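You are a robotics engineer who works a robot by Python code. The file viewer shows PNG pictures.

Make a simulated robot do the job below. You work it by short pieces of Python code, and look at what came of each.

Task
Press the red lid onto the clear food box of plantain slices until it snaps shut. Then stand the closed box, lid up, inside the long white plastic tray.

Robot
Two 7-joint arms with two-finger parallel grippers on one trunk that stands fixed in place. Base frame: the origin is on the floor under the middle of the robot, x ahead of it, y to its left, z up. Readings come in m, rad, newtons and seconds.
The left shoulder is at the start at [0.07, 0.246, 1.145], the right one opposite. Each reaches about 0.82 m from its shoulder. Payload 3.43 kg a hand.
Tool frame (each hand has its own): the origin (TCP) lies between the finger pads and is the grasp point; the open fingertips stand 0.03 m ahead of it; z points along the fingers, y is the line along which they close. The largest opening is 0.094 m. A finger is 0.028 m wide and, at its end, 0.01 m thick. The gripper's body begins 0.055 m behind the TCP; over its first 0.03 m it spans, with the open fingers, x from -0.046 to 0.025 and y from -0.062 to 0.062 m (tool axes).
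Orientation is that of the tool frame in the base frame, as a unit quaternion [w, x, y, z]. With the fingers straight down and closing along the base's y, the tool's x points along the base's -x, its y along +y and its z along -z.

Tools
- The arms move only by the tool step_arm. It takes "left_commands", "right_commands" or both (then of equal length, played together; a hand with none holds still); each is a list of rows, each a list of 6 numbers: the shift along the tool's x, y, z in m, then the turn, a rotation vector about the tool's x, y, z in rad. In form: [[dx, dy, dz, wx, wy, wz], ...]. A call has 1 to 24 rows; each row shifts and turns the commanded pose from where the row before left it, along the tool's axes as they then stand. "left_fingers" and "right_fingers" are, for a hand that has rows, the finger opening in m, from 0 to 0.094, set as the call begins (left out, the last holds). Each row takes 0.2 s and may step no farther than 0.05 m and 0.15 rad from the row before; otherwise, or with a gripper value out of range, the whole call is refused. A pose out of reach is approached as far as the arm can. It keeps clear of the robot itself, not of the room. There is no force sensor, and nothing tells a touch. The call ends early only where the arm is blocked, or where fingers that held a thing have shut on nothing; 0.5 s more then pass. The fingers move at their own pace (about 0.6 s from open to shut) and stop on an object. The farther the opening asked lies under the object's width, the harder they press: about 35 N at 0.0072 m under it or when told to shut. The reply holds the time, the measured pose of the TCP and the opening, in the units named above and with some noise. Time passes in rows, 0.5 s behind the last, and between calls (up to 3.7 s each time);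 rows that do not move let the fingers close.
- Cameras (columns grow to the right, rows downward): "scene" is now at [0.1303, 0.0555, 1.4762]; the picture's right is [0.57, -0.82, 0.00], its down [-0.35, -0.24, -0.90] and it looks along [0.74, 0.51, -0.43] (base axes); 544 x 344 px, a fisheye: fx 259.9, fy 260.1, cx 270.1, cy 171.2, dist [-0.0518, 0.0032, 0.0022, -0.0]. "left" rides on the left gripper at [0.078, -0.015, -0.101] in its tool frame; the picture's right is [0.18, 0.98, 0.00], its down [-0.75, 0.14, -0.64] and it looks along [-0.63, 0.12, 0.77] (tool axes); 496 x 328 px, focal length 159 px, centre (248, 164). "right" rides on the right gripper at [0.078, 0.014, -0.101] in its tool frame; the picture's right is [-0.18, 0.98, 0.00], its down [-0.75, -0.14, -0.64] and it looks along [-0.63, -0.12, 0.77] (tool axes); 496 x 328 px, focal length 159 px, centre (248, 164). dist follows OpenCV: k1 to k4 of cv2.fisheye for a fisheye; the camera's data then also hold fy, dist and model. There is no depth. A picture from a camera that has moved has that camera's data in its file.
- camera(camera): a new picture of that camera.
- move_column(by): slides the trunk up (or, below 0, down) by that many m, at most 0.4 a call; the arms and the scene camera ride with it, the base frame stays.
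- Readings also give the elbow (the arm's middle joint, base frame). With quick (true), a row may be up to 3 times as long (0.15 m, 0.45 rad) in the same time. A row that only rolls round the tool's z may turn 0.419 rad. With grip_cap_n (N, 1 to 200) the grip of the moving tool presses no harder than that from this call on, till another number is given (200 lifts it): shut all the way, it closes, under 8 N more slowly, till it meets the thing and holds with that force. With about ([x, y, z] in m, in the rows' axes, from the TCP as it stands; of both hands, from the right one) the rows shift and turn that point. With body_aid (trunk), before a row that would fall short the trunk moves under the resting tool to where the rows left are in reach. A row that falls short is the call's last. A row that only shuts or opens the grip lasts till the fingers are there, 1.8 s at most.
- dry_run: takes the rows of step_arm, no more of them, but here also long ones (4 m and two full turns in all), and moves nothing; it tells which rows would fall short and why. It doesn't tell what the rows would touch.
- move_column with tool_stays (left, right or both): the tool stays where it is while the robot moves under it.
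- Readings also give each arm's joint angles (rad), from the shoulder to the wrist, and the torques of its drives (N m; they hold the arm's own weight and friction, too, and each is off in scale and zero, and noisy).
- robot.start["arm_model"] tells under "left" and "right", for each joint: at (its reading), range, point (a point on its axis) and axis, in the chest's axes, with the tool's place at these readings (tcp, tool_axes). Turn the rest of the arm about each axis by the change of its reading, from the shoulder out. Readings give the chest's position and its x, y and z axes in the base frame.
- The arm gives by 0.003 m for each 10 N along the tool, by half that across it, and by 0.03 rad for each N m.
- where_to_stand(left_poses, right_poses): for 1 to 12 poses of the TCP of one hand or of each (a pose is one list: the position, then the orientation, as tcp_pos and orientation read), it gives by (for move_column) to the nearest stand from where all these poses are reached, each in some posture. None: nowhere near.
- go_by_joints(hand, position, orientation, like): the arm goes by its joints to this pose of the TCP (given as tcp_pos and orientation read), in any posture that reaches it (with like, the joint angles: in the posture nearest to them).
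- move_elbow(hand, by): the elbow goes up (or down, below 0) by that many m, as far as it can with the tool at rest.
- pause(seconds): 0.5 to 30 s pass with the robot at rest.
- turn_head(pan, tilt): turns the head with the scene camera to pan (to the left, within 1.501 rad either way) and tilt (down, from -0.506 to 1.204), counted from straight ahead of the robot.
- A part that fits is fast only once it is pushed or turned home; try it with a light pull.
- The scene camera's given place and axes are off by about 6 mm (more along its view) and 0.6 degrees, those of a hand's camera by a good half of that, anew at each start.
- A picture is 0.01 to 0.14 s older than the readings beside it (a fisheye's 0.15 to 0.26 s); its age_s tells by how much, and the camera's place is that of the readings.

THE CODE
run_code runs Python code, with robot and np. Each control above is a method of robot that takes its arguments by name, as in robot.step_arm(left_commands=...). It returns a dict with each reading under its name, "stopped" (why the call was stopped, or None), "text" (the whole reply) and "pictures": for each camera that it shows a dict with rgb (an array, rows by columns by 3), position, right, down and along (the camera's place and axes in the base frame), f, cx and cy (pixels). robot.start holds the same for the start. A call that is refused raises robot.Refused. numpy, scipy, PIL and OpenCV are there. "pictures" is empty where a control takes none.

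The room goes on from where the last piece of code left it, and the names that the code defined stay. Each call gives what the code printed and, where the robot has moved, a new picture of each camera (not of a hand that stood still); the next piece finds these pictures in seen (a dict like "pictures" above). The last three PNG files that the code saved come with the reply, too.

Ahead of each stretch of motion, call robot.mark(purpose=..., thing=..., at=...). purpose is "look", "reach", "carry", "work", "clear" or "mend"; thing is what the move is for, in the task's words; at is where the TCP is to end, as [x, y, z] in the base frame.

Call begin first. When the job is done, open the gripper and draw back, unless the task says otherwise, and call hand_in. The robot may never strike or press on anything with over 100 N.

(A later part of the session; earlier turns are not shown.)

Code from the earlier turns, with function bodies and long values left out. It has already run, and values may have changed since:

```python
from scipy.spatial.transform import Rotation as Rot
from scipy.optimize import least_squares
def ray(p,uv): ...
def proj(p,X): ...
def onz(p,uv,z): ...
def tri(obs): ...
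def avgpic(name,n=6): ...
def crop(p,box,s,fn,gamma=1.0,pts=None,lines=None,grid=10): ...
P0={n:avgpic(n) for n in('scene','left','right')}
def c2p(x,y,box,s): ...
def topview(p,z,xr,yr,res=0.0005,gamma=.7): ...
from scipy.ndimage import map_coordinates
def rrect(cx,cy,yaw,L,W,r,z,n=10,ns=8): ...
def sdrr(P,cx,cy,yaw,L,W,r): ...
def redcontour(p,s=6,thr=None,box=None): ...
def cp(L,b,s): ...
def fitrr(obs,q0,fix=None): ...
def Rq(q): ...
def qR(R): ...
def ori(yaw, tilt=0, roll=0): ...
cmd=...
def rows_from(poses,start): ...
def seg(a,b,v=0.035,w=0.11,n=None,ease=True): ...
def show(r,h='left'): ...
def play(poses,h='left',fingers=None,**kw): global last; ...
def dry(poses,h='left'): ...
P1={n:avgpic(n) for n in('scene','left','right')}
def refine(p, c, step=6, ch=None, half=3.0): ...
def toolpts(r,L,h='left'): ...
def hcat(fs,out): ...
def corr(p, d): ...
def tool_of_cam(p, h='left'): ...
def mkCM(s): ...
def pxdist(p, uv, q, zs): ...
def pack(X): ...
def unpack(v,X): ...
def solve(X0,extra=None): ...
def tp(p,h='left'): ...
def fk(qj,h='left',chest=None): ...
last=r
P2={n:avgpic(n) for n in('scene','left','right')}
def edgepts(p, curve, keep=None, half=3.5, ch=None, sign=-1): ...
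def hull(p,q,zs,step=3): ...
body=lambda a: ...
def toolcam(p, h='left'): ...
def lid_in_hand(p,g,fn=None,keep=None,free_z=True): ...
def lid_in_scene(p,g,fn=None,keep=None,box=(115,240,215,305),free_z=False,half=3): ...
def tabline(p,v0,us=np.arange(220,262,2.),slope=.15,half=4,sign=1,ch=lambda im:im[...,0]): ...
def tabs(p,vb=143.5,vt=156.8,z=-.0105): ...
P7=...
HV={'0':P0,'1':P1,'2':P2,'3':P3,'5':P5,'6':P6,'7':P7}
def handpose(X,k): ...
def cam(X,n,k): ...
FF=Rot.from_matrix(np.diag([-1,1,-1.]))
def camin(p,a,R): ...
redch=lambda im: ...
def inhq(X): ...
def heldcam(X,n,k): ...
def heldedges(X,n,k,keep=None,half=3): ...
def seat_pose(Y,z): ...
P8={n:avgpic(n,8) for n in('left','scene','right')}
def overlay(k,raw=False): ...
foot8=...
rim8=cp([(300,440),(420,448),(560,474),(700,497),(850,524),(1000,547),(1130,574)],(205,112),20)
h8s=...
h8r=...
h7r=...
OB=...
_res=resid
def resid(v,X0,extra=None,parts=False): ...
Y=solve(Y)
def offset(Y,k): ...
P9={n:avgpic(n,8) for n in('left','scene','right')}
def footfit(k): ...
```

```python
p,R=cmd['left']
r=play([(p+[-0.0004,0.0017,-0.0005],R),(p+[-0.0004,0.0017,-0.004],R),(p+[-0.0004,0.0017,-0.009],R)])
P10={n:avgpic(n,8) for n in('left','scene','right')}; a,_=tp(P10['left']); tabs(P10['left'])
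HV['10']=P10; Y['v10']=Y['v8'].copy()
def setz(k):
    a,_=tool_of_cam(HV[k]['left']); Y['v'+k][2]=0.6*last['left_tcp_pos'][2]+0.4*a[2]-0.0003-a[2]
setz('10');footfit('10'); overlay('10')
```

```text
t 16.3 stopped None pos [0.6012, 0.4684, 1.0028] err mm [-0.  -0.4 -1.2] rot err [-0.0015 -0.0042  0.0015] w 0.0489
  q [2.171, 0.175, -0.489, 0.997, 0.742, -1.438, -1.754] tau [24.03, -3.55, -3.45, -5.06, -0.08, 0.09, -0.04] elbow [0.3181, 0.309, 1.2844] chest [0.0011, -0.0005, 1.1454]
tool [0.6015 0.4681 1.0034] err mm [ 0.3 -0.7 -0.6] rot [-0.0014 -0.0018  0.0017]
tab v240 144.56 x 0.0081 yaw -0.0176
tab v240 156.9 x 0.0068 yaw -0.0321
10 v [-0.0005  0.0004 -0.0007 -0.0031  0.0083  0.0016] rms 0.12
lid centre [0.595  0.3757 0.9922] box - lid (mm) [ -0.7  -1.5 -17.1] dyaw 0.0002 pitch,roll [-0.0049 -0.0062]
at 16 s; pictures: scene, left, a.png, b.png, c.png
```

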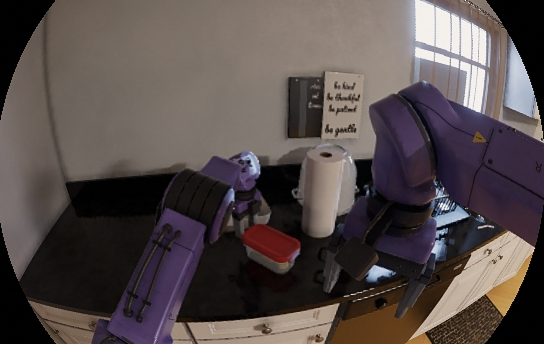

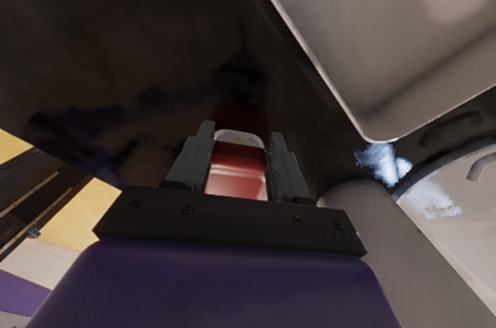

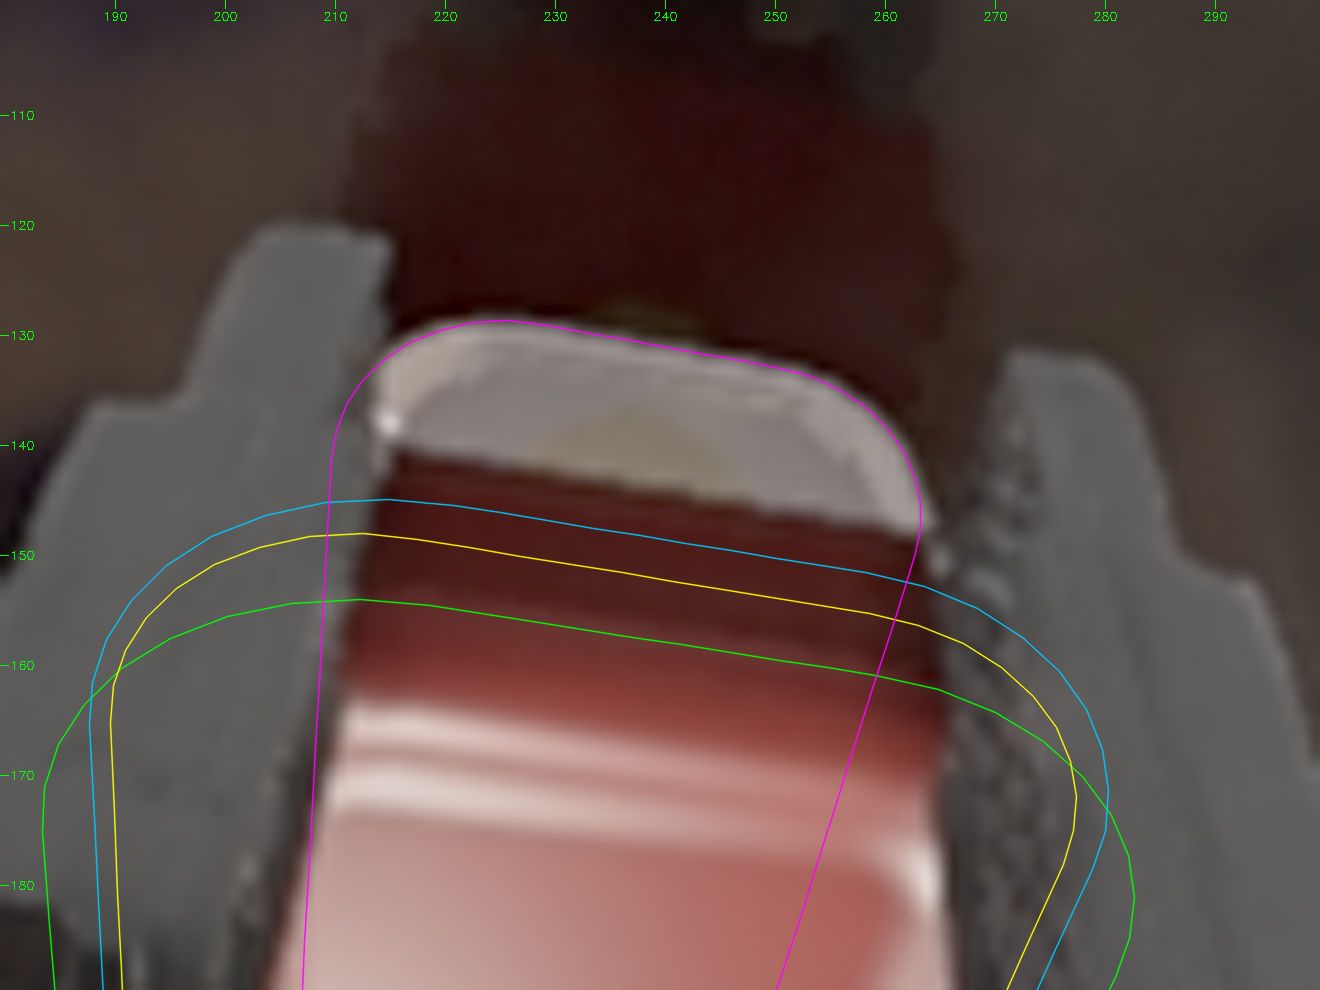

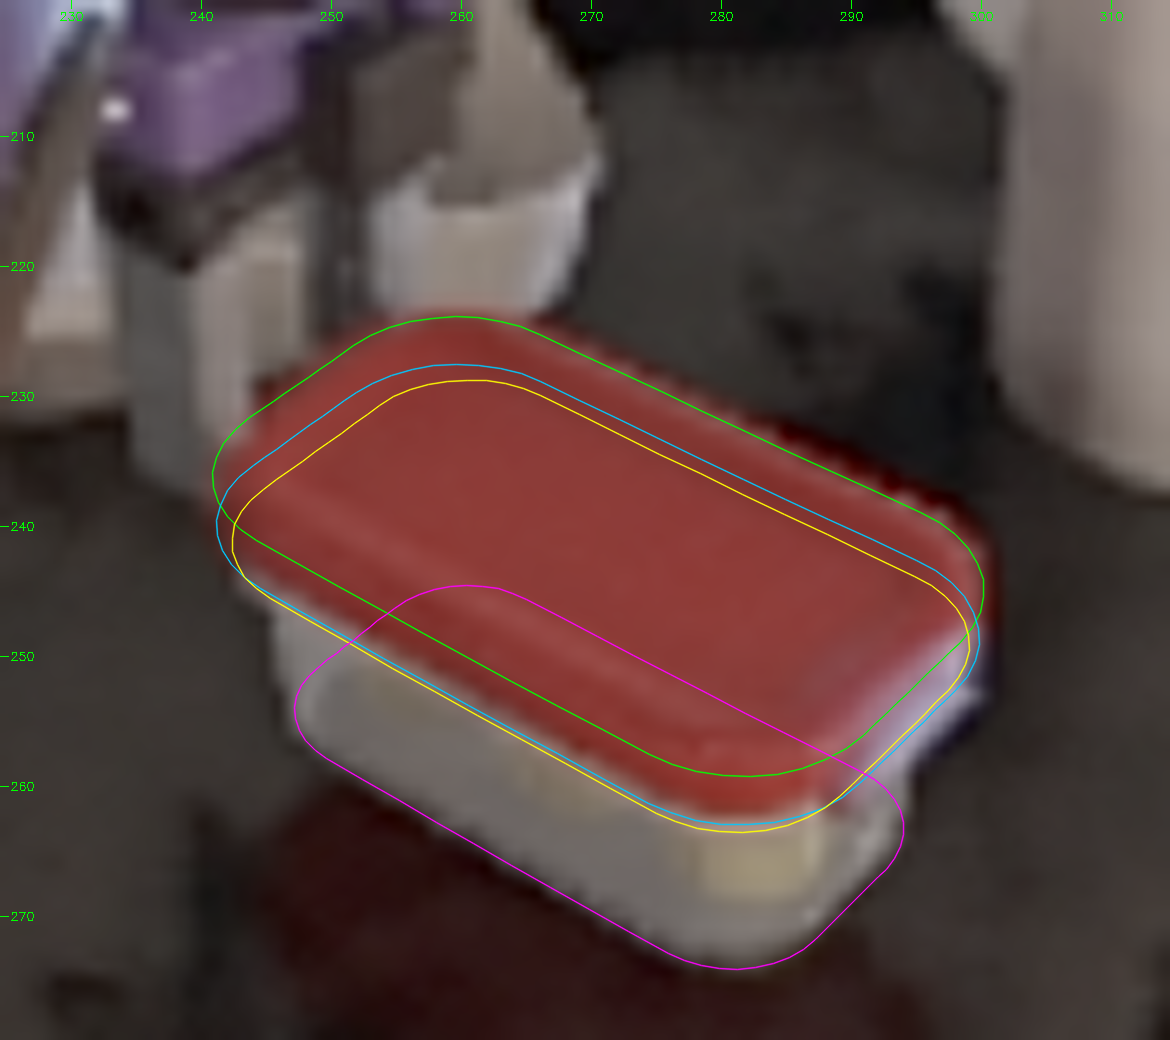

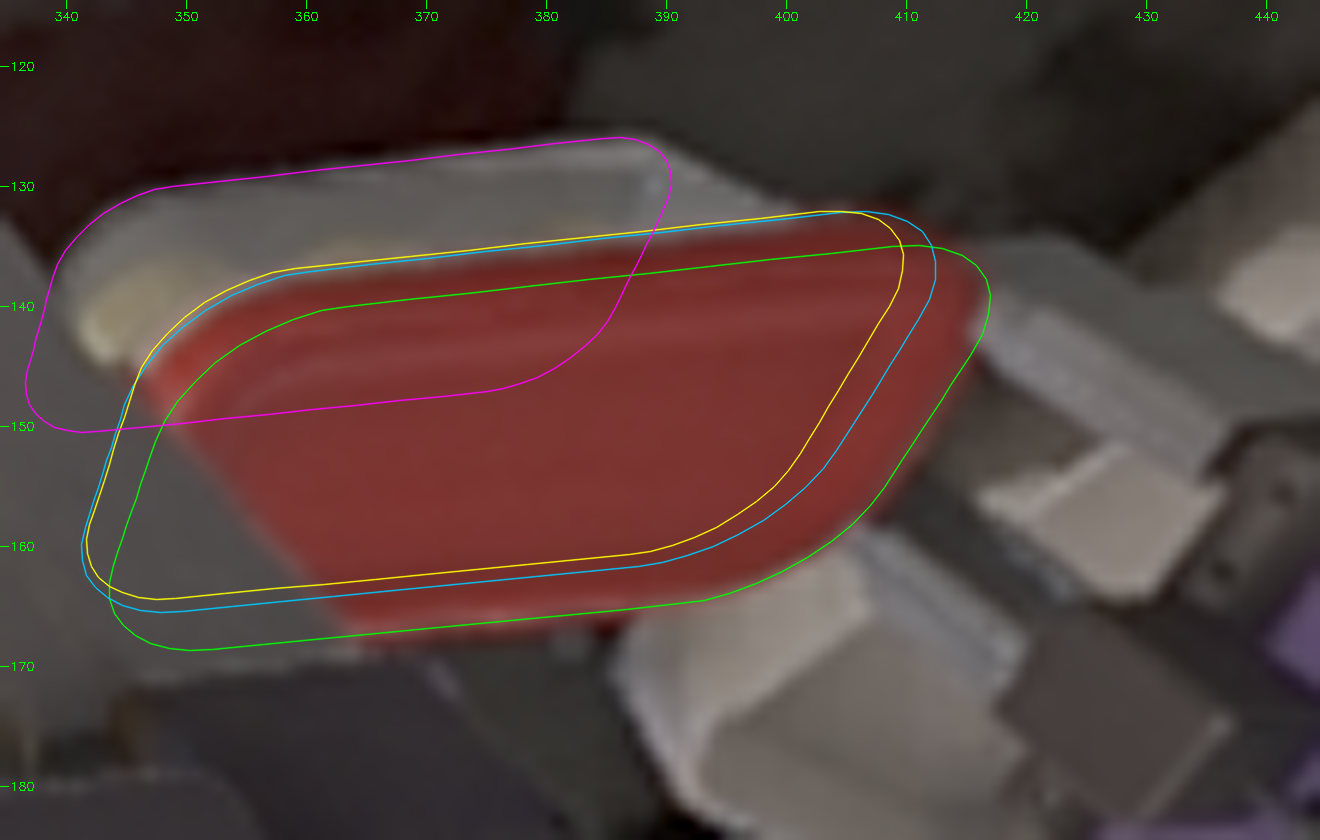

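```python
def edgeyaw(p,n,z,side,half_w,s0,s1,ch,sign):
    b=Y['rim']; pc=cam(Y,n,'0'); bu=np.array([np.cos(b[2]),np.sin(b[2]),0]); bn=np.array([bu[1],-bu[0],0]); c=np.array([b[0],b[1],z])
    g=ch(p['rgb'].astype(float)); out=[]; ss=np.arange(-2,2.01,.1)
    for s in np.linspace(s0,s1,30):
        a=proj(pc,c+s*bu+side*half_w*bn)[0]; t=proj(pc,c+(s+.001)*bu+side*half_w*bn)[0]-a; t/=np.linalg.norm(t); nr=np.array([t[1],-t[0]])
        if nr@(proj(pc,c+s*bu+side*(half_w+.001)*bn)[0]-a)<0: nr=-nr
        pts=a+ss[:,None]*nr; v=map_coordinates(g,[pts[:,1],pts[:,0]],order=3); d=sign*np.gradient(v); w=np.maximum(d-.6*d.max(),0)
        if w.sum()>0: out.append(a+nr*(w@ss/w.sum()))
    W=onz(pc,out,z)-c; k=np.polyfit(W@bu,W@bn,1); return round(-k[0],4),round((k[1]-side*half_w)*1000,1),round(np.std(W@bn-np.polyval(k,W@bu))*1000,2)
G=lambda im:im[...,1]; Rr=lambda im:im[...,0]
for n in('scene','right'):
    print(n,'foot near',[edgeyaw(P[n],n,Y['foot'][3],-1,Y['foot'][1]/2,-.048,.048,G,-1) for P in(P1,P2,P8,P10)])
    print(n,'rim far',[edgeyaw(P[n],n,Y['rim'][6],1,Y['rim'][4]/2,-.052 if n=='scene' else -.01,.052,G,-1) for P in(P0,P1,P2,P7)])
    for k in('8','9','10'):
        a,R=handpose(Y,k); z=a[2]+Y['inh'][3]
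        print(n,k,'lid far',edgeyaw(HV[k][n],n,z,1,Y['lid'][4]/2,-.052 if n=='scene' else -.005,.035,Rr,-1),'near',edgeyaw(HV[k][n],n,z-.0144,-1,Y['lid'][4]/2,-.052,.052,G,1))
```

```text
scene foot near [(np.float64(0.0087), np.float64(2.4), np.float64(0.95)), (np.float64(0.0039), np.float64(1.3), np.float64(1.0)), (np.float64(0.0036), np.float64(0.7), np.float64(0.85)), (np.float64(-0.0018), np.float64(0.6), np.float64(0.91))]
scene rim far [(np.float64(0.0017), np.float64(-2.7), np.float64(0.67)), (np.float64(-0.0041), np.float64(-2.3), np.float64(0.74)), (np.float64(0.0045), np.float64(-2.8), np.float64(0.76)), (np.float64(-0.0013), np.float64(-2.5), np.float64(0.65))]
scene 8 lid far (np.float64(0.0107), np.float64(-2.4), np.float64(0.55)) near (np.float64(-0.0103), np.float64(-2.4), np.float64(0.95))
scene 9 lid far (np.float64(0.0125), np.float64(4.1), np.float64(0.55)) near (np.float64(-0.0048), np.float64(3.1), np.float64(0.84))
scene 10 lid far (np.float64(-0.0044), np.float64(3.1), np.float64(0.61)) near (np.float64(-0.0003), np.float64(3.6), np.float64(0.42))
right foot near [(np.float64(0.009), np.float64(0.5), np.float64(0.99)), (np.float64(0.0111), np.float64(0.7), np.float64(1.07)), (np.float64(-0.0078), np.float64(-0.0), np.float64(0.77)), (np.float64(0.0055), np.float64(0.1), np.float64(0.61))]
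right rim far [(np.float64(-0.0177), np.float64(-2.9), np.float64(0.49)), (np.float64(-0.0188), np.float64(-3.0), np.float64(0.41)), (np.float64(-0.0139), np.float64(-2.6), np.float64(0.49)), (np.float64(-0.0202), np.float64(-3.1), np.float64(0.41))]
right 8 lid far (np.float64(-0.1278), np.float64(-1.7), np.float64(1.85)) near (np.float64(-0.0073), np.float64(-1.1), np.float64(0.47))
right 9 lid far (np.float64(-0.0038), np.float64(3.6), np.float64(0.47)) near (np.float64(0.002), np.float64(2.9), np.float64(0.44))
right 10 lid far (np.float64(0.0176), np.float64(2.7), np.float64(0.55)) near (np.float64(-0.0034), np.float64(2.7), np.float64(0.48))
at 16 s; pictures: none, as the robot has not moved
```

```python
p,R=cmd['left']
r=play([(p+[-0.0005,-0.0004,-0.003],R),(p+[-0.0005,-0.0004,-0.007],R),(p+[-0.0005,-0.0004,-0.011],R)])
P11={n:avgpic(n,8) for n in('left','scene','right')}; a,_=tp(P11['left']); tabs(P11['left'])
HV['11']=P11; Y['v11']=Y['v8'].copy()
setz('11');Y['v11'][2]+=.002;footfit('11'); overlay('11')
def lidh(P,z=0.98):
    for n in('scene','right'):
        print(n,'lid far',*edgeyaw(P[n],n,z,1,Y['lid'][4]/2,-.052 if n=='scene' else -.005,.035,Rr,-1),'near',*edgeyaw(P[n],n,z-.0144,-1,Y['lid'][4]/2,-.052,.052,G,1),'foot',*edgeyaw(P[n],n,Y['foot'][3],-1,Y['foot'][1]/2,-.048,.048,G,-1))
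lidh(P11,0.983)
```

```text
t 17.4 stopped None pos [0.601, 0.4679, 0.9937] err mm [ 0.3 -0.5  0.7] rot err [-0.0015 -0.0042  0.0015] w 0.0489
  q [2.157, 0.175, -0.485, 1.005, 0.737, -1.41, -1.766] tau [23.66, -2.73, -2.79, -5.41, 0.03, -0.02, 0.07] elbow [0.3181, 0.3096, 1.2801] chest [0.001, -0.0005, 1.1454]
tool [0.6018 0.4683 0.9952] err mm [ 1.1 -0.2  2.2] rot [-0.0018 -0.002   0.0011]
tab v240 144.53 x 0.008 yaw -0.0217
tab v240 157.0 x 0.0069 yaw -0.0361
11 v [-0.0019  0.0021  0.0008 -0.0031  0.0083  0.0016] rms 0.2
lid centre [0.5939 0.3775 0.9854] box - lid (mm) [  0.4  -3.4 -10.4] dyaw 0.0008 pitch,roll [-0.0053 -0.006 ]
scene lid far -0.0002 -0.0 0.44 near -0.007 0.4 0.57 foot -0.0023 0.6 0.89
right lid far -0.0036 0.1 0.48 near -0.0102 0.7 0.58 foot 0.0048 0.1 0.62
at 17 s; pictures: scene, left, a.png, b.png, c.png
```

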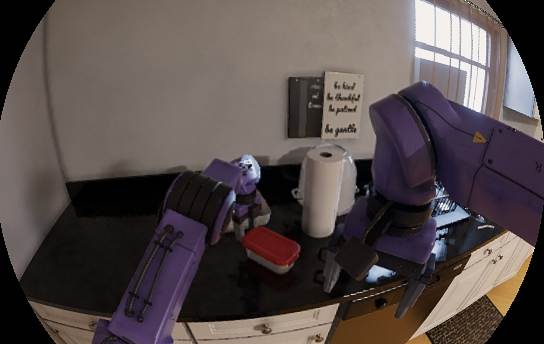

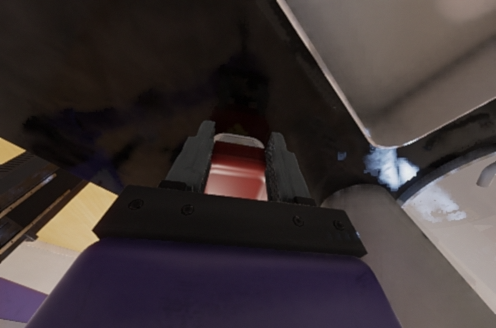

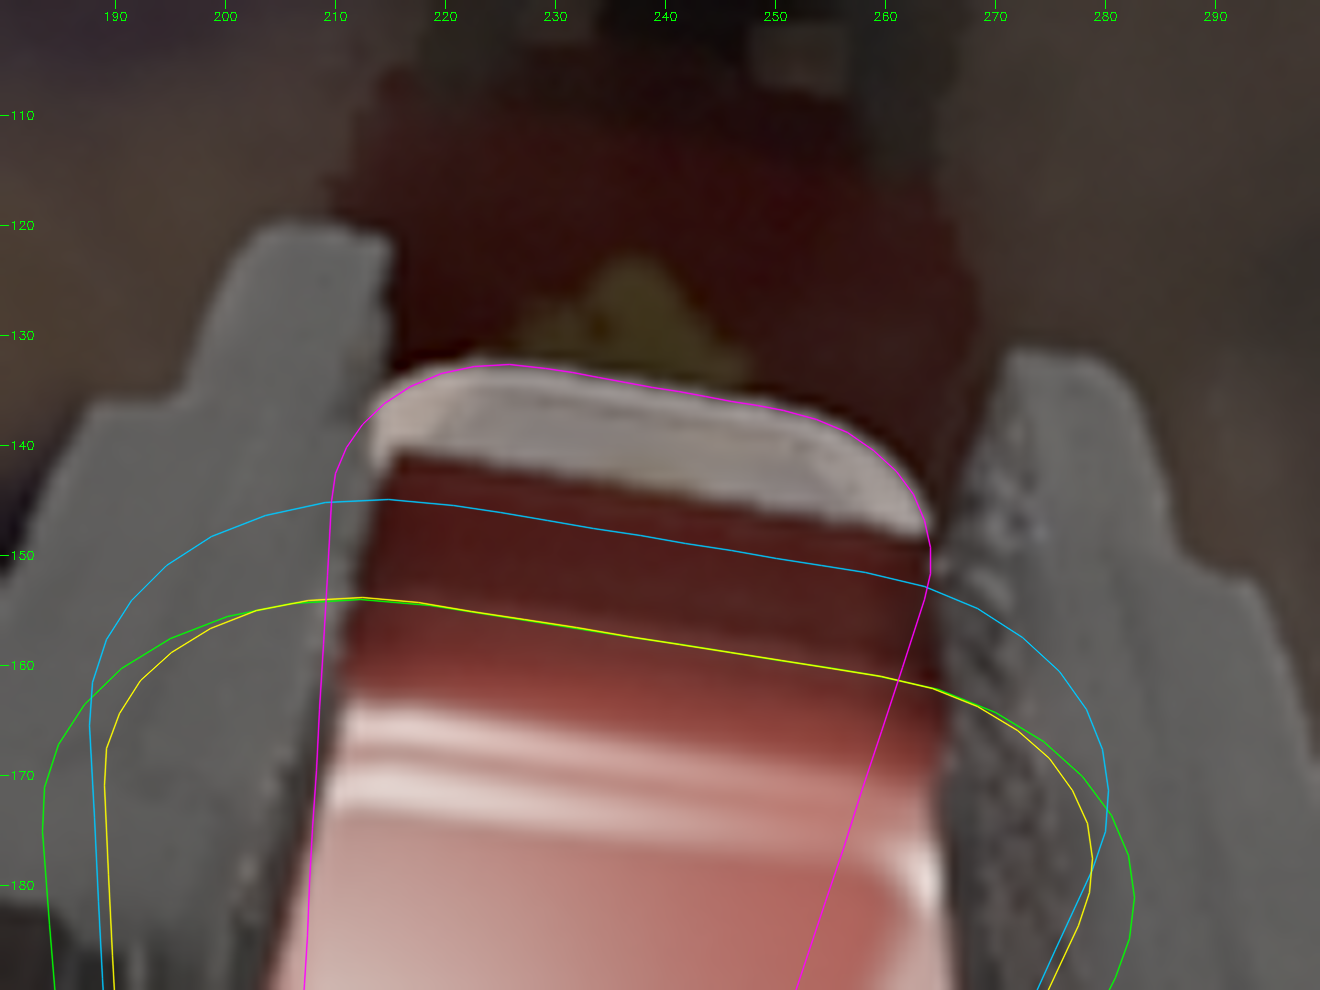

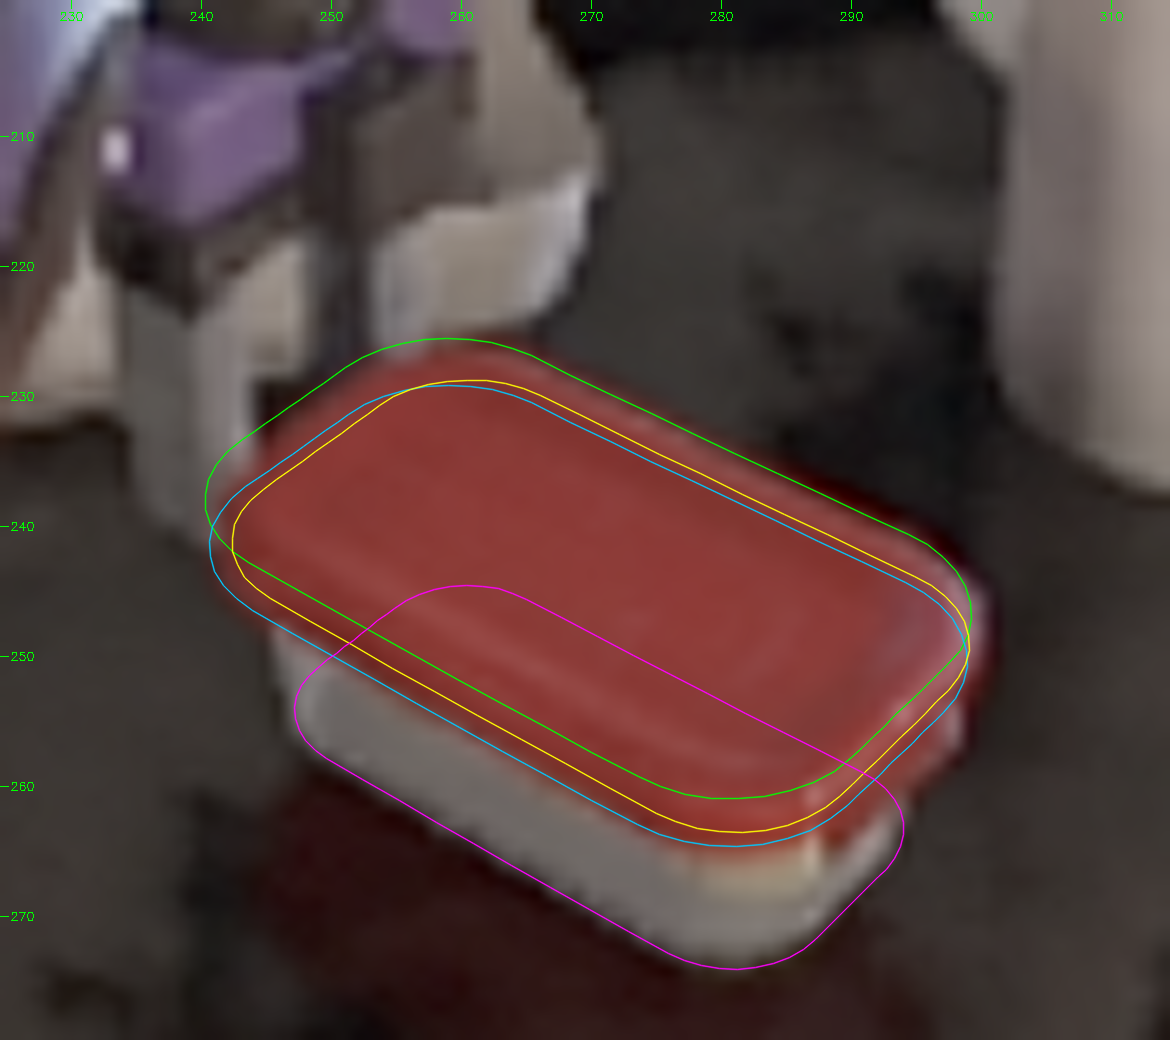

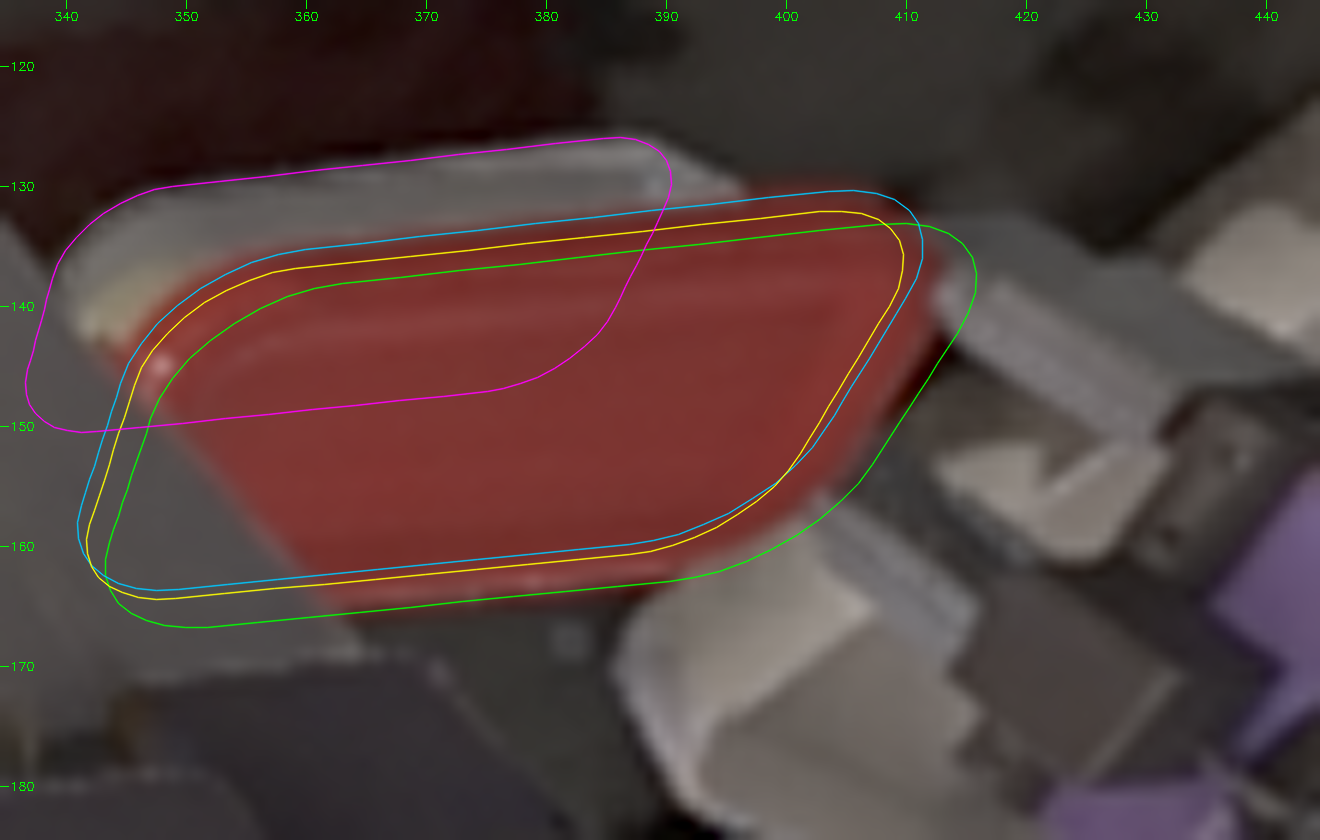

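```python
p,R=cmd['left']
r=play([(p+[0,-0.0005,-0.003],R)])
P12={n:avgpic(n,6) for n in('left','scene','right')}; tabs(P12['left']); lidh(P12)
grip_pose=cmd['left']; grip_read=np.array(r['left_tcp_pos'])
robot.mark(purpose='clear',thing='red lid',at=[float(v) for v in grip_pose[0]+[0,0.003,0.035]])
r=play([cmd['left']],fingers=0.064)
P13={n:avgpic(n,8) for n in('left','scene','right')}; tabs(P13['left']); lidh(P13)
crop(P13['left'],(180,100,300,205),10,'a.png',0.6)
crop(P13['scene'],(225,210,312,280),14,'b.png',0.7,grid=5)
crop(P13['right'],(335,118,430,178),14,'c.png',0.7,grid=5)
```

```text
t 18.3 stopped None pos [0.6002, 0.467, 0.9917] err mm [-0.5 -0.9  1.7] rot err [-0.0071 -0.0012  0.0043] w 0.0489
  q [2.149, 0.164, -0.508, 1.004, 0.773, -1.419, -1.777] tau [21.26, -3.27, -2.87, -4.55, 0.04, 0.08, -0.02] elbow [0.3206, 0.3094, 1.2766] chest [0.0007, -0.0009, 1.1452]
tab v240 144.53 x 0.008 yaw -0.021
tab v240 157.0 x 0.0069 yaw -0.0329
scene lid far 0.0049 1.8 0.45 near 0.0026 2.1 0.58 foot 0.011 0.6 1.03
right lid far 0.0012 2.6 0.36 near 0.0157 2.2 1.29 foot 0.013 0.4 0.8
t 19.1 stopped None pos [0.5997, 0.4681, 0.9898] err mm [-1.   0.2 -0.2] rot err [0.0015 0.0042 0.0015] w 0.0642
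  q [2.142, 0.159, -0.511, 1.004, 0.773, -1.417, -1.775] tau [24.78, -3.4, -3.61, -4.83, -0.05, 0.1, -0.05] elbow [0.3233, 0.3048, 1.2771] chest [0.0009, -0.0006, 1.1451]
tab v240 146.01 x 0.0097 yaw -0.0207
tab v240 158.69 x 0.0088 yaw -0.014
scene lid far -0.0202 2.8 0.77 near -0.0021 2.5 0.55 foot 0.0076 0.7 1.08
right lid far -0.0075 2.6 0.45 near -0.002 2.3 0.84 foot 0.0056 0.1 0.82
at 19 s; pictures: scene, left, a.png, b.png, c.png
```

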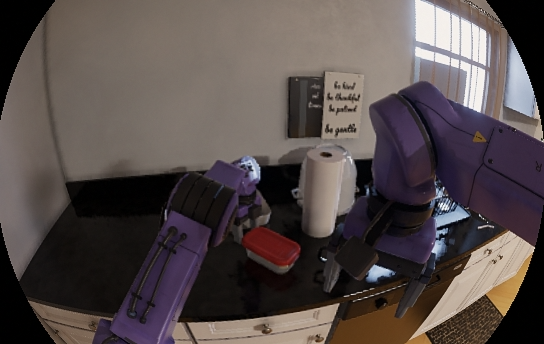

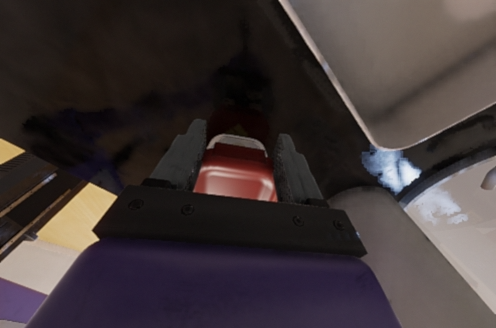

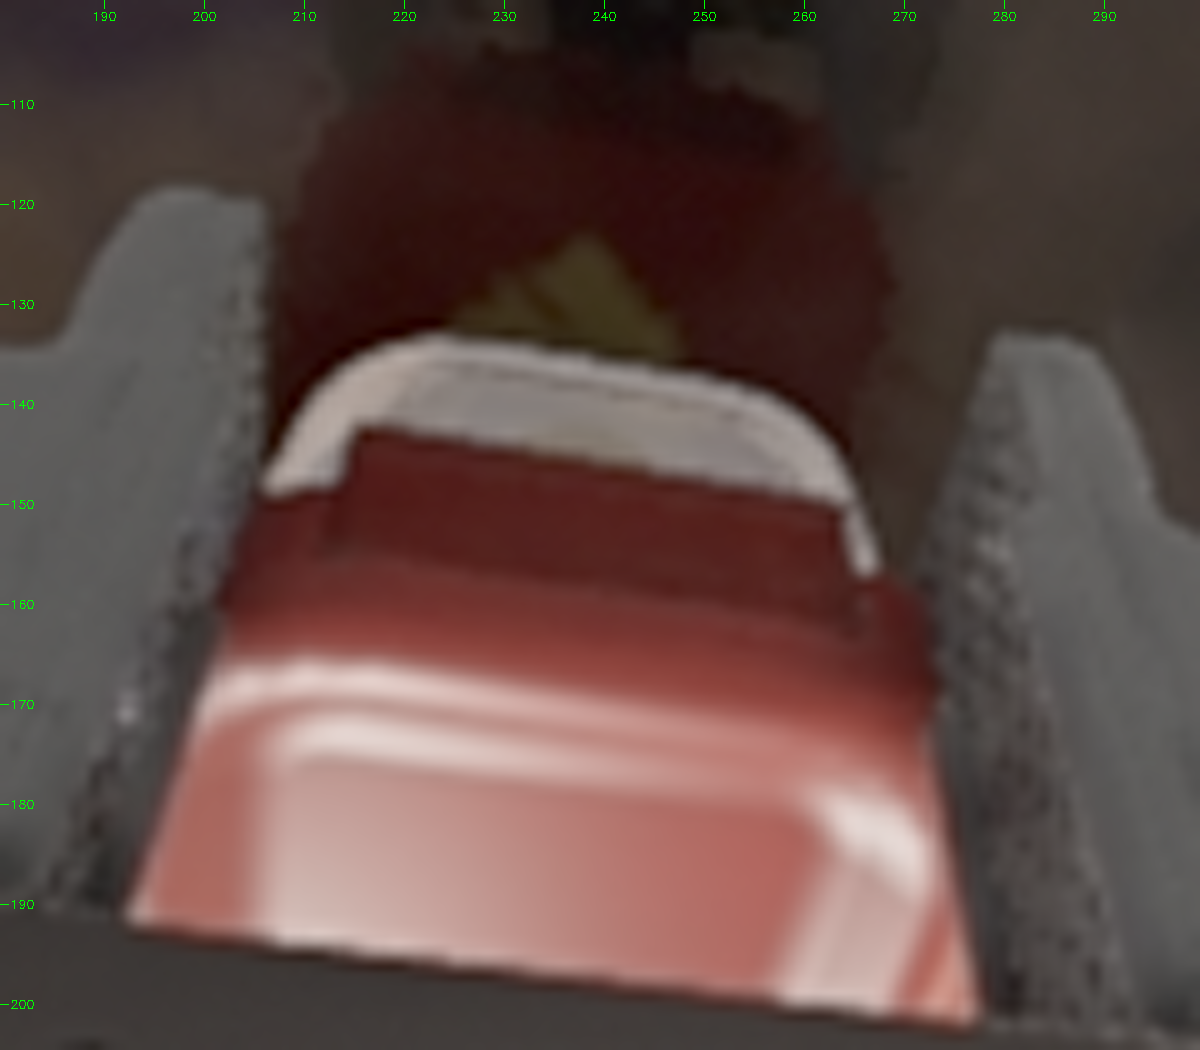

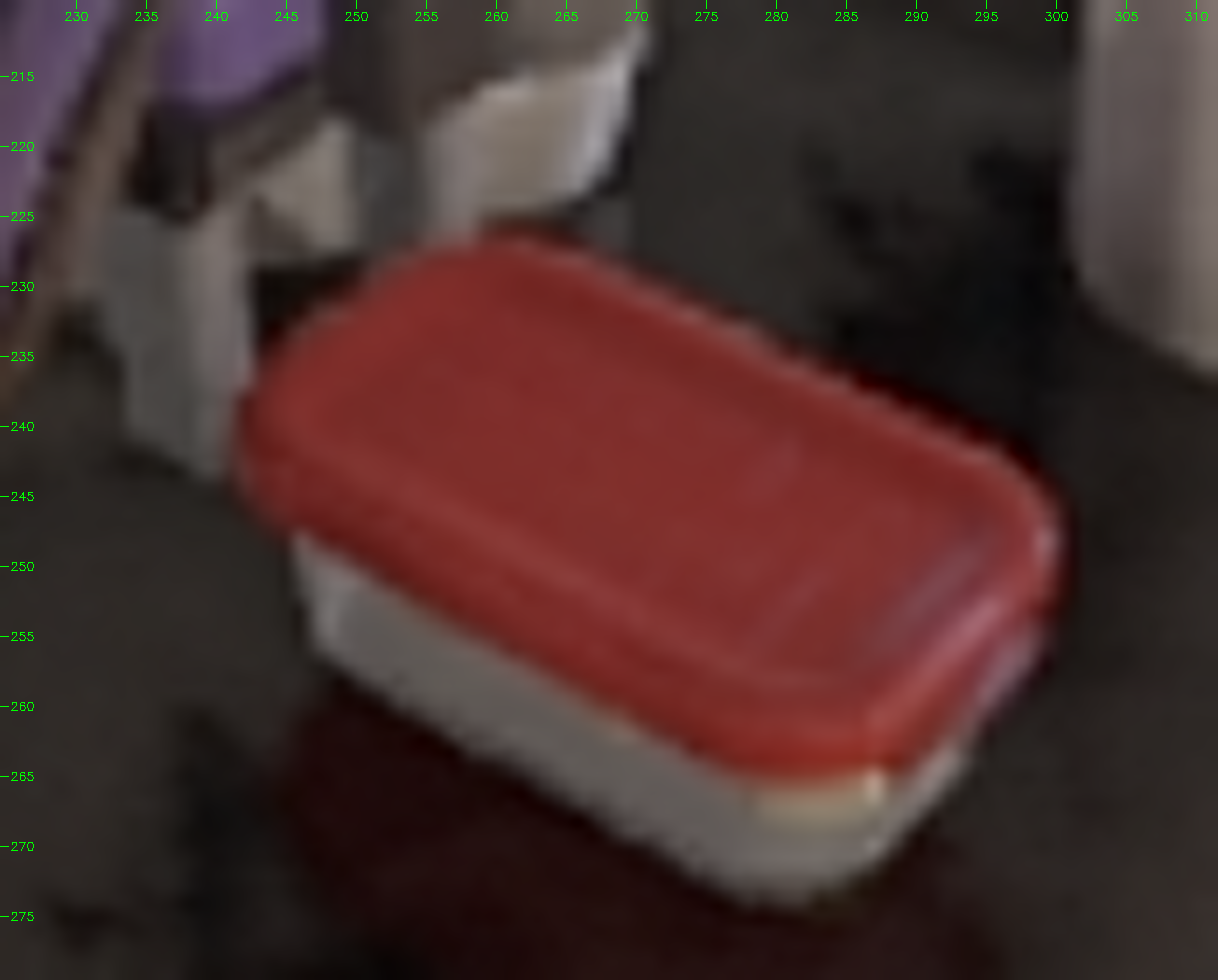

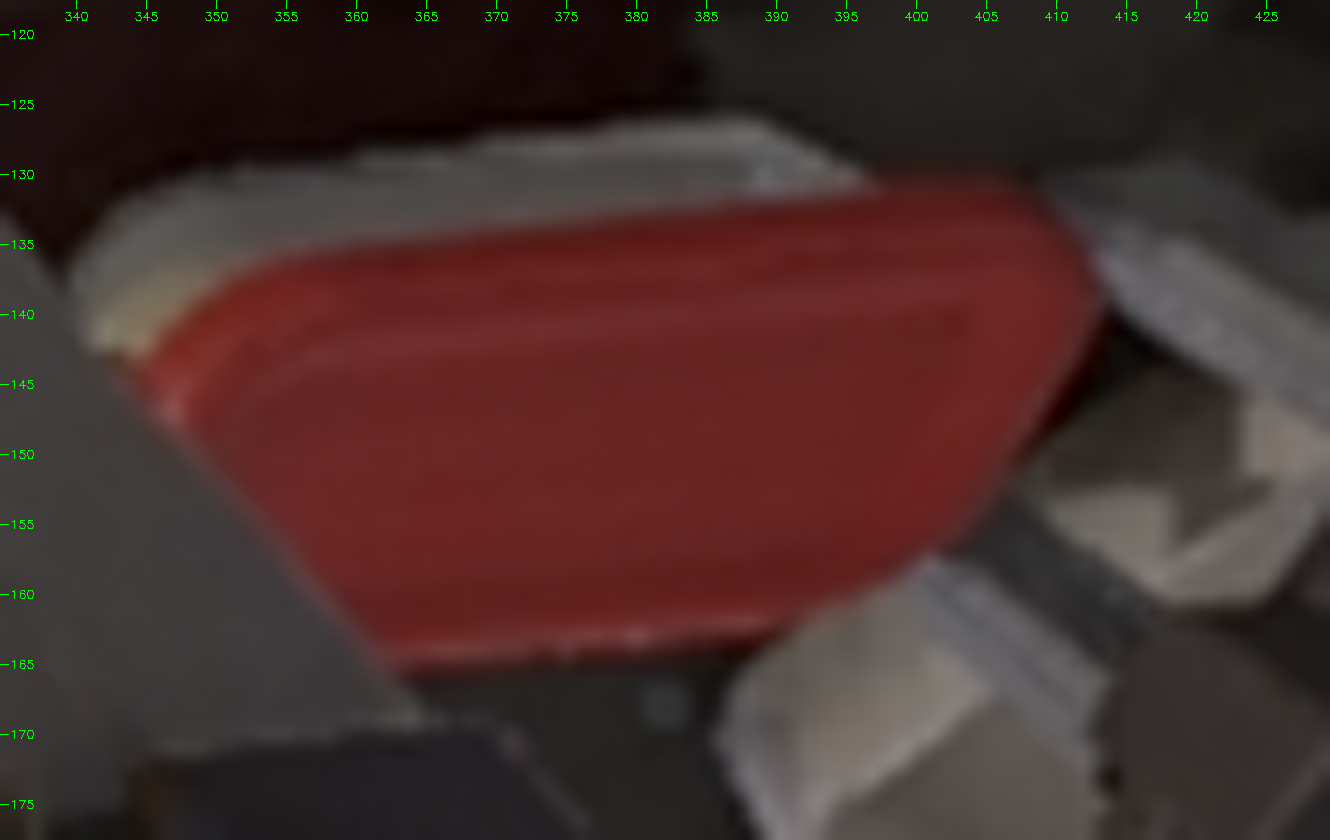

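```python
b=Y['rim']; byaw=b[2]-np.pi; bu=np.array([np.cos(byaw),np.sin(byaw),0]); bn=np.array([-bu[1],bu[0],0])
p,R=cmd['left']; c=np.array([b[0]+.001,b[1],0])
def z_(v,z): return np.array([v[0],v[1],z])
robot.mark(purpose='reach',thing='red lid',at=[float(v) for v in z_(c,1.016)])
way=[z_(p-0.003*bu,0.997),z_(p-0.003*bu,1.012),z_(p,1.026),z_(p+0.022*bu,1.032),z_(p+0.05*bu,1.033),z_(c-0.016*bu,1.031),z_(c,1.025),z_(c,1.017)]
r=play([(w,R) for w in way]); tau0=np.array(r['left_joint torques'])
P14={n:avgpic(n,6) for n in('left','scene','right')}; lidh(P14)
robot.mark(purpose='work',thing='red lid',at=[float(v) for v in z_(c,1.008)])
def force(r,tau0):
    t,_,pts,axs=fk(r['left_joint angles']); J=np.cross(axs,t-pts); d=np.array(r['left_joint torques'])-tau0
    print('Fz ~',round(float(-(J[:4,2]@d[:4])/(J[:4,2]@J[:4,2])),1),'N')
r=play([(z_(c,z),R) for z in(1.013,1.010,1.007,1.004,1.002)]); force(r,tau0)
P15={n:avgpic(n,6) for n in('left','scene','right')}; lidh(P15)
crop(P14['scene'],(225,205,312,280),8,'a1.png',0.7,grid=5);crop(P15['scene'],(225,205,312,280),8,'a2.png',0.7,grid=5)
crop(P14['left'],(130,0,380,215),3,'b1.png',0.6);crop(P15['left'],(130,0,380,215),3,'b2.png',0.6)
crop(P14['right'],(335,118,430,178),8,'c1.png',0.7,grid=5);crop(P15['right'],(335,118,430,178),8,'c2.png',0.7,grid=5)
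for k in 'abc': hcat([k+'1.png',k+'2.png'],k+'.png')
```

```text
t 21.2 stopped None pos [0.5949, 0.3734, 1.0155] err mm [-0.4 -0.7 -1.5] rot err [0.003  0.0056 0.0015] w 0.0642
  q [2.295, -0.049, -0.456, 1.241, 0.785, -1.36, -1.691] tau [22.71, -1.53, -3.77, -5.15, 0.03, -0.03, 0.07] elbow [0.3056, 0.2425, 1.316] chest [0.0003, -0.0003, 1.1452]
scene lid far -0.0009 0.8 3.39 near -0.0034 1.9 0.58 foot 0.0113 0.7 0.79
right lid far 0.1118 0.9 5.39 near 0.0006 2.5 0.83 foot 0.0124 0.6 0.87
t 22.5 stopped None pos [0.5938, 0.3749, 1.0119] err mm [-1.5  0.8  9.9] rot err [0.0043 0.0013 0.0015] w 0.0642
  q [2.279, -0.042, -0.452, 1.23, 0.78, -1.347, -1.696] tau [10.93, -0.81, 1.04, -1.61, 0.37, 0.29, 0.08] elbow [0.3082, 0.2466, 1.3114] chest [-0.0023, 0.0004, 1.1459]
Fz ~ 20.5 N
scene lid far 0.0521 -1.0 3.46 near -0.0039 1.6 0.61 foot 0.0097 0.8 1.2
right lid far 0.081 1.6 4.83 near 0.0038 2.8 0.62 foot 0.0137 1.4 0.91
at 22 s; pictures: scene, left, a.png, b.png, c.png
```

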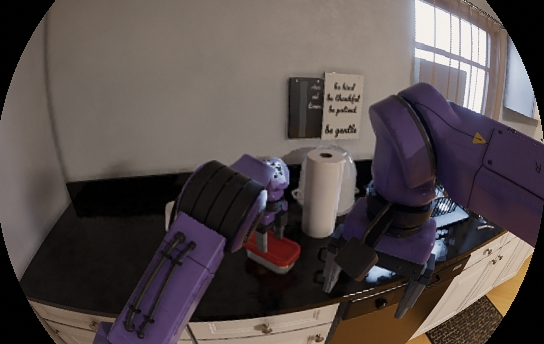

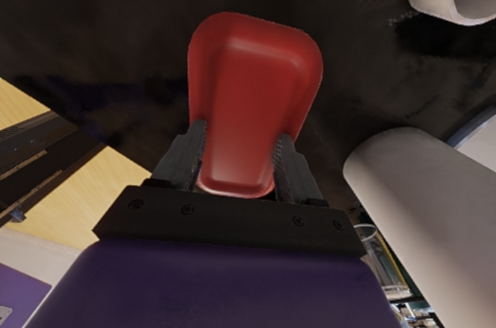

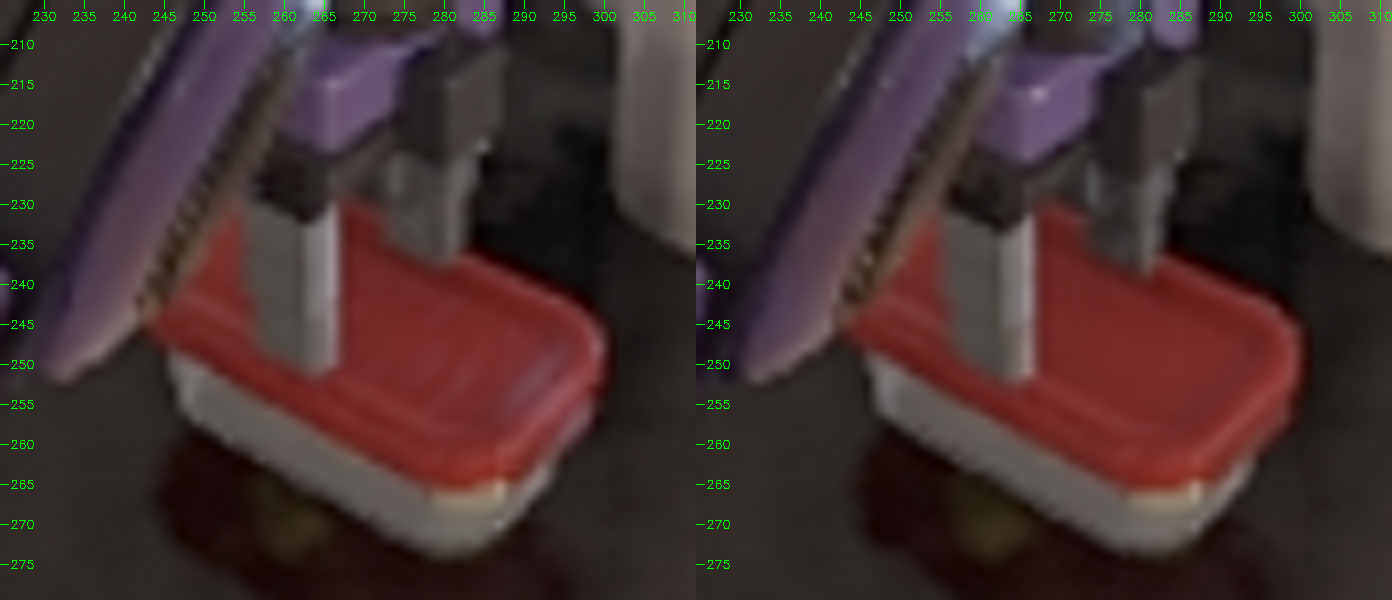

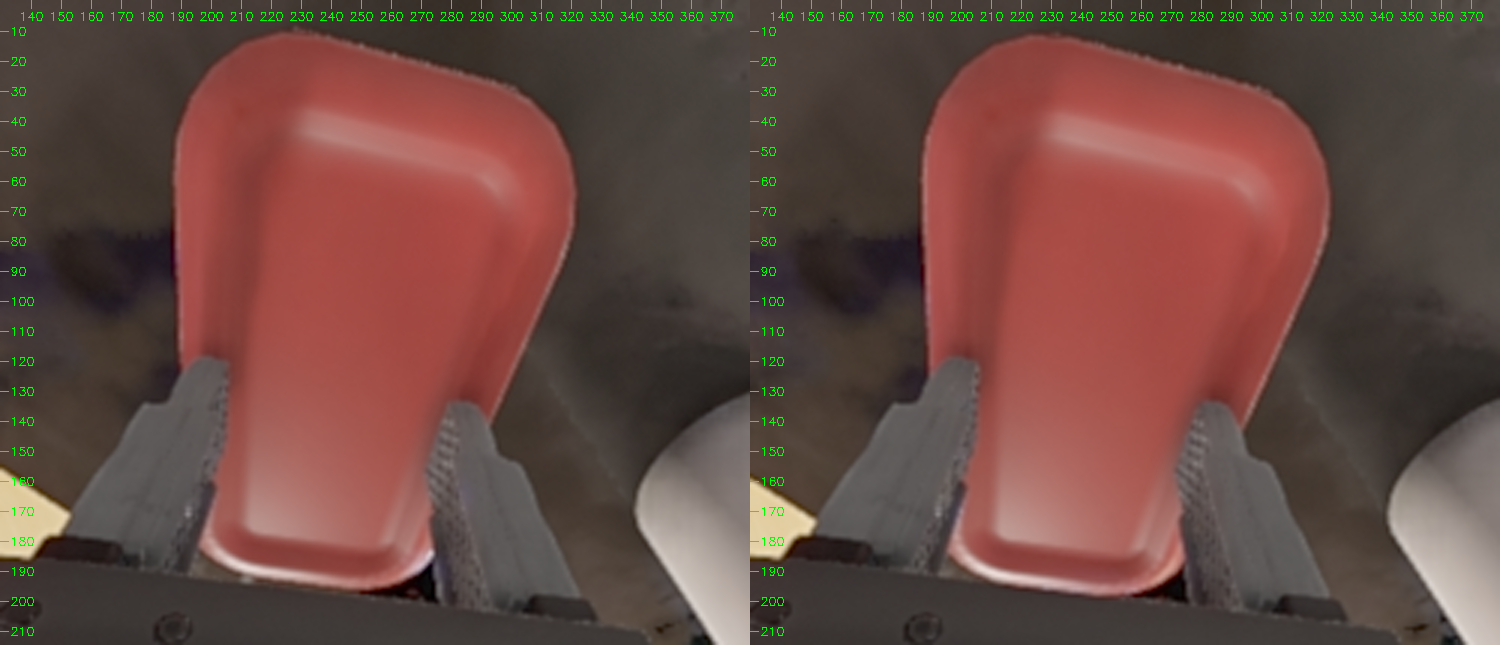

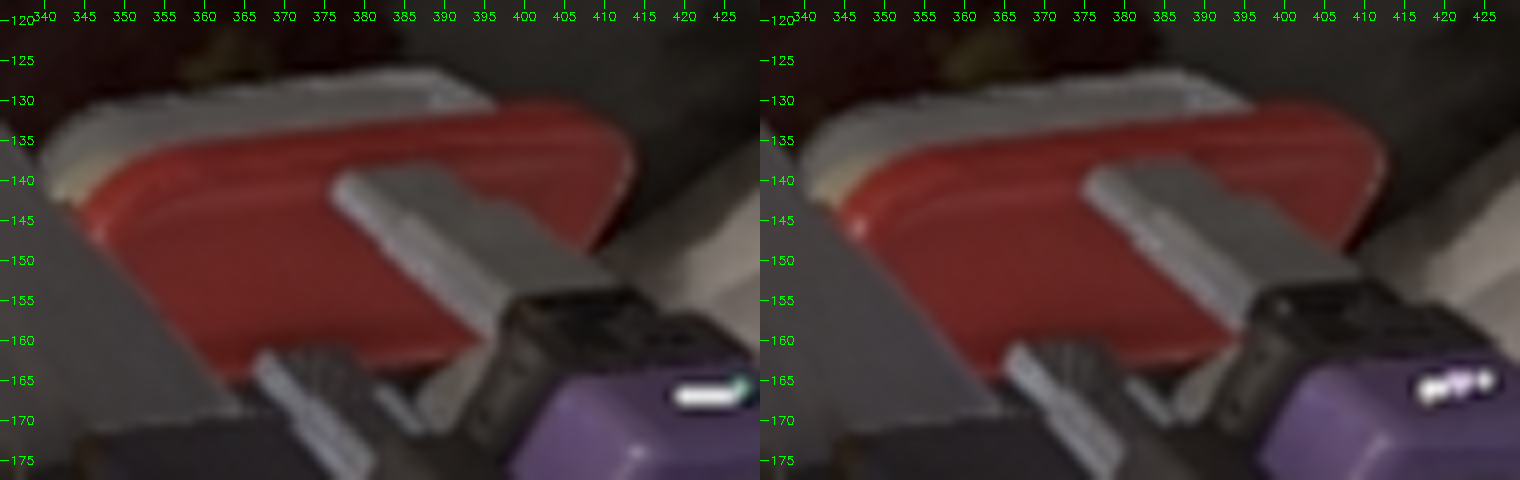

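```python
r=play([(z_(c,z),R) for z in(0.9995,0.997,0.995)]); force(r,tau0)
P16={n:avgpic(n,6) for n in('left','scene','right')}; lidh(P16)
def cmp(A,B):
    crop(A['scene'],(225,205,312,280),8,'a1.png',0.7,grid=5);crop(B['scene'],(225,205,312,280),8,'a2.png',0.7,grid=5)
    crop(A['left'],(130,0,380,215),3,'b1.png',0.6,grid=20);crop(B['left'],(130,0,380,215),3,'b2.png',0.6,grid=20)
    crop(A['right'],(335,118,430,178),8,'c1.png',0.7,grid=5);crop(B['right'],(335,118,430,178),8,'c2.png',0.7,grid=5)
    for k in 'abc': hcat([k+'1.png',k+'2.png'],k+'.png')
cmp(P14,P16)
```

```text
t 23.2 stopped None pos [0.5936, 0.3747, 1.0118] err mm [-1.7  0.6 16.8] rot err [ 0.0056 -0.003   0.    ] w 0.0642
  q [2.278, -0.04, -0.45, 1.229, 0.777, -1.344, -1.696] tau [1.85, -0.4, 4.62, 1.79, 0.6, -0.09, 0.09] elbow [0.3084, 0.2488, 1.3131] chest [-0.003, -0.0014, 1.1456]
Fz ~ 36.7 N
scene lid far 0.0054 0.2 3.42 near -0.0047 1.6 0.58 foot 0.0085 0.9 1.23
right lid far 0.0701 2.0 4.87 near 0.0193 2.5 1.49 foot 0.0103 1.3 0.83
at 23 s; pictures: scene, a.png, b.png, c.png
```

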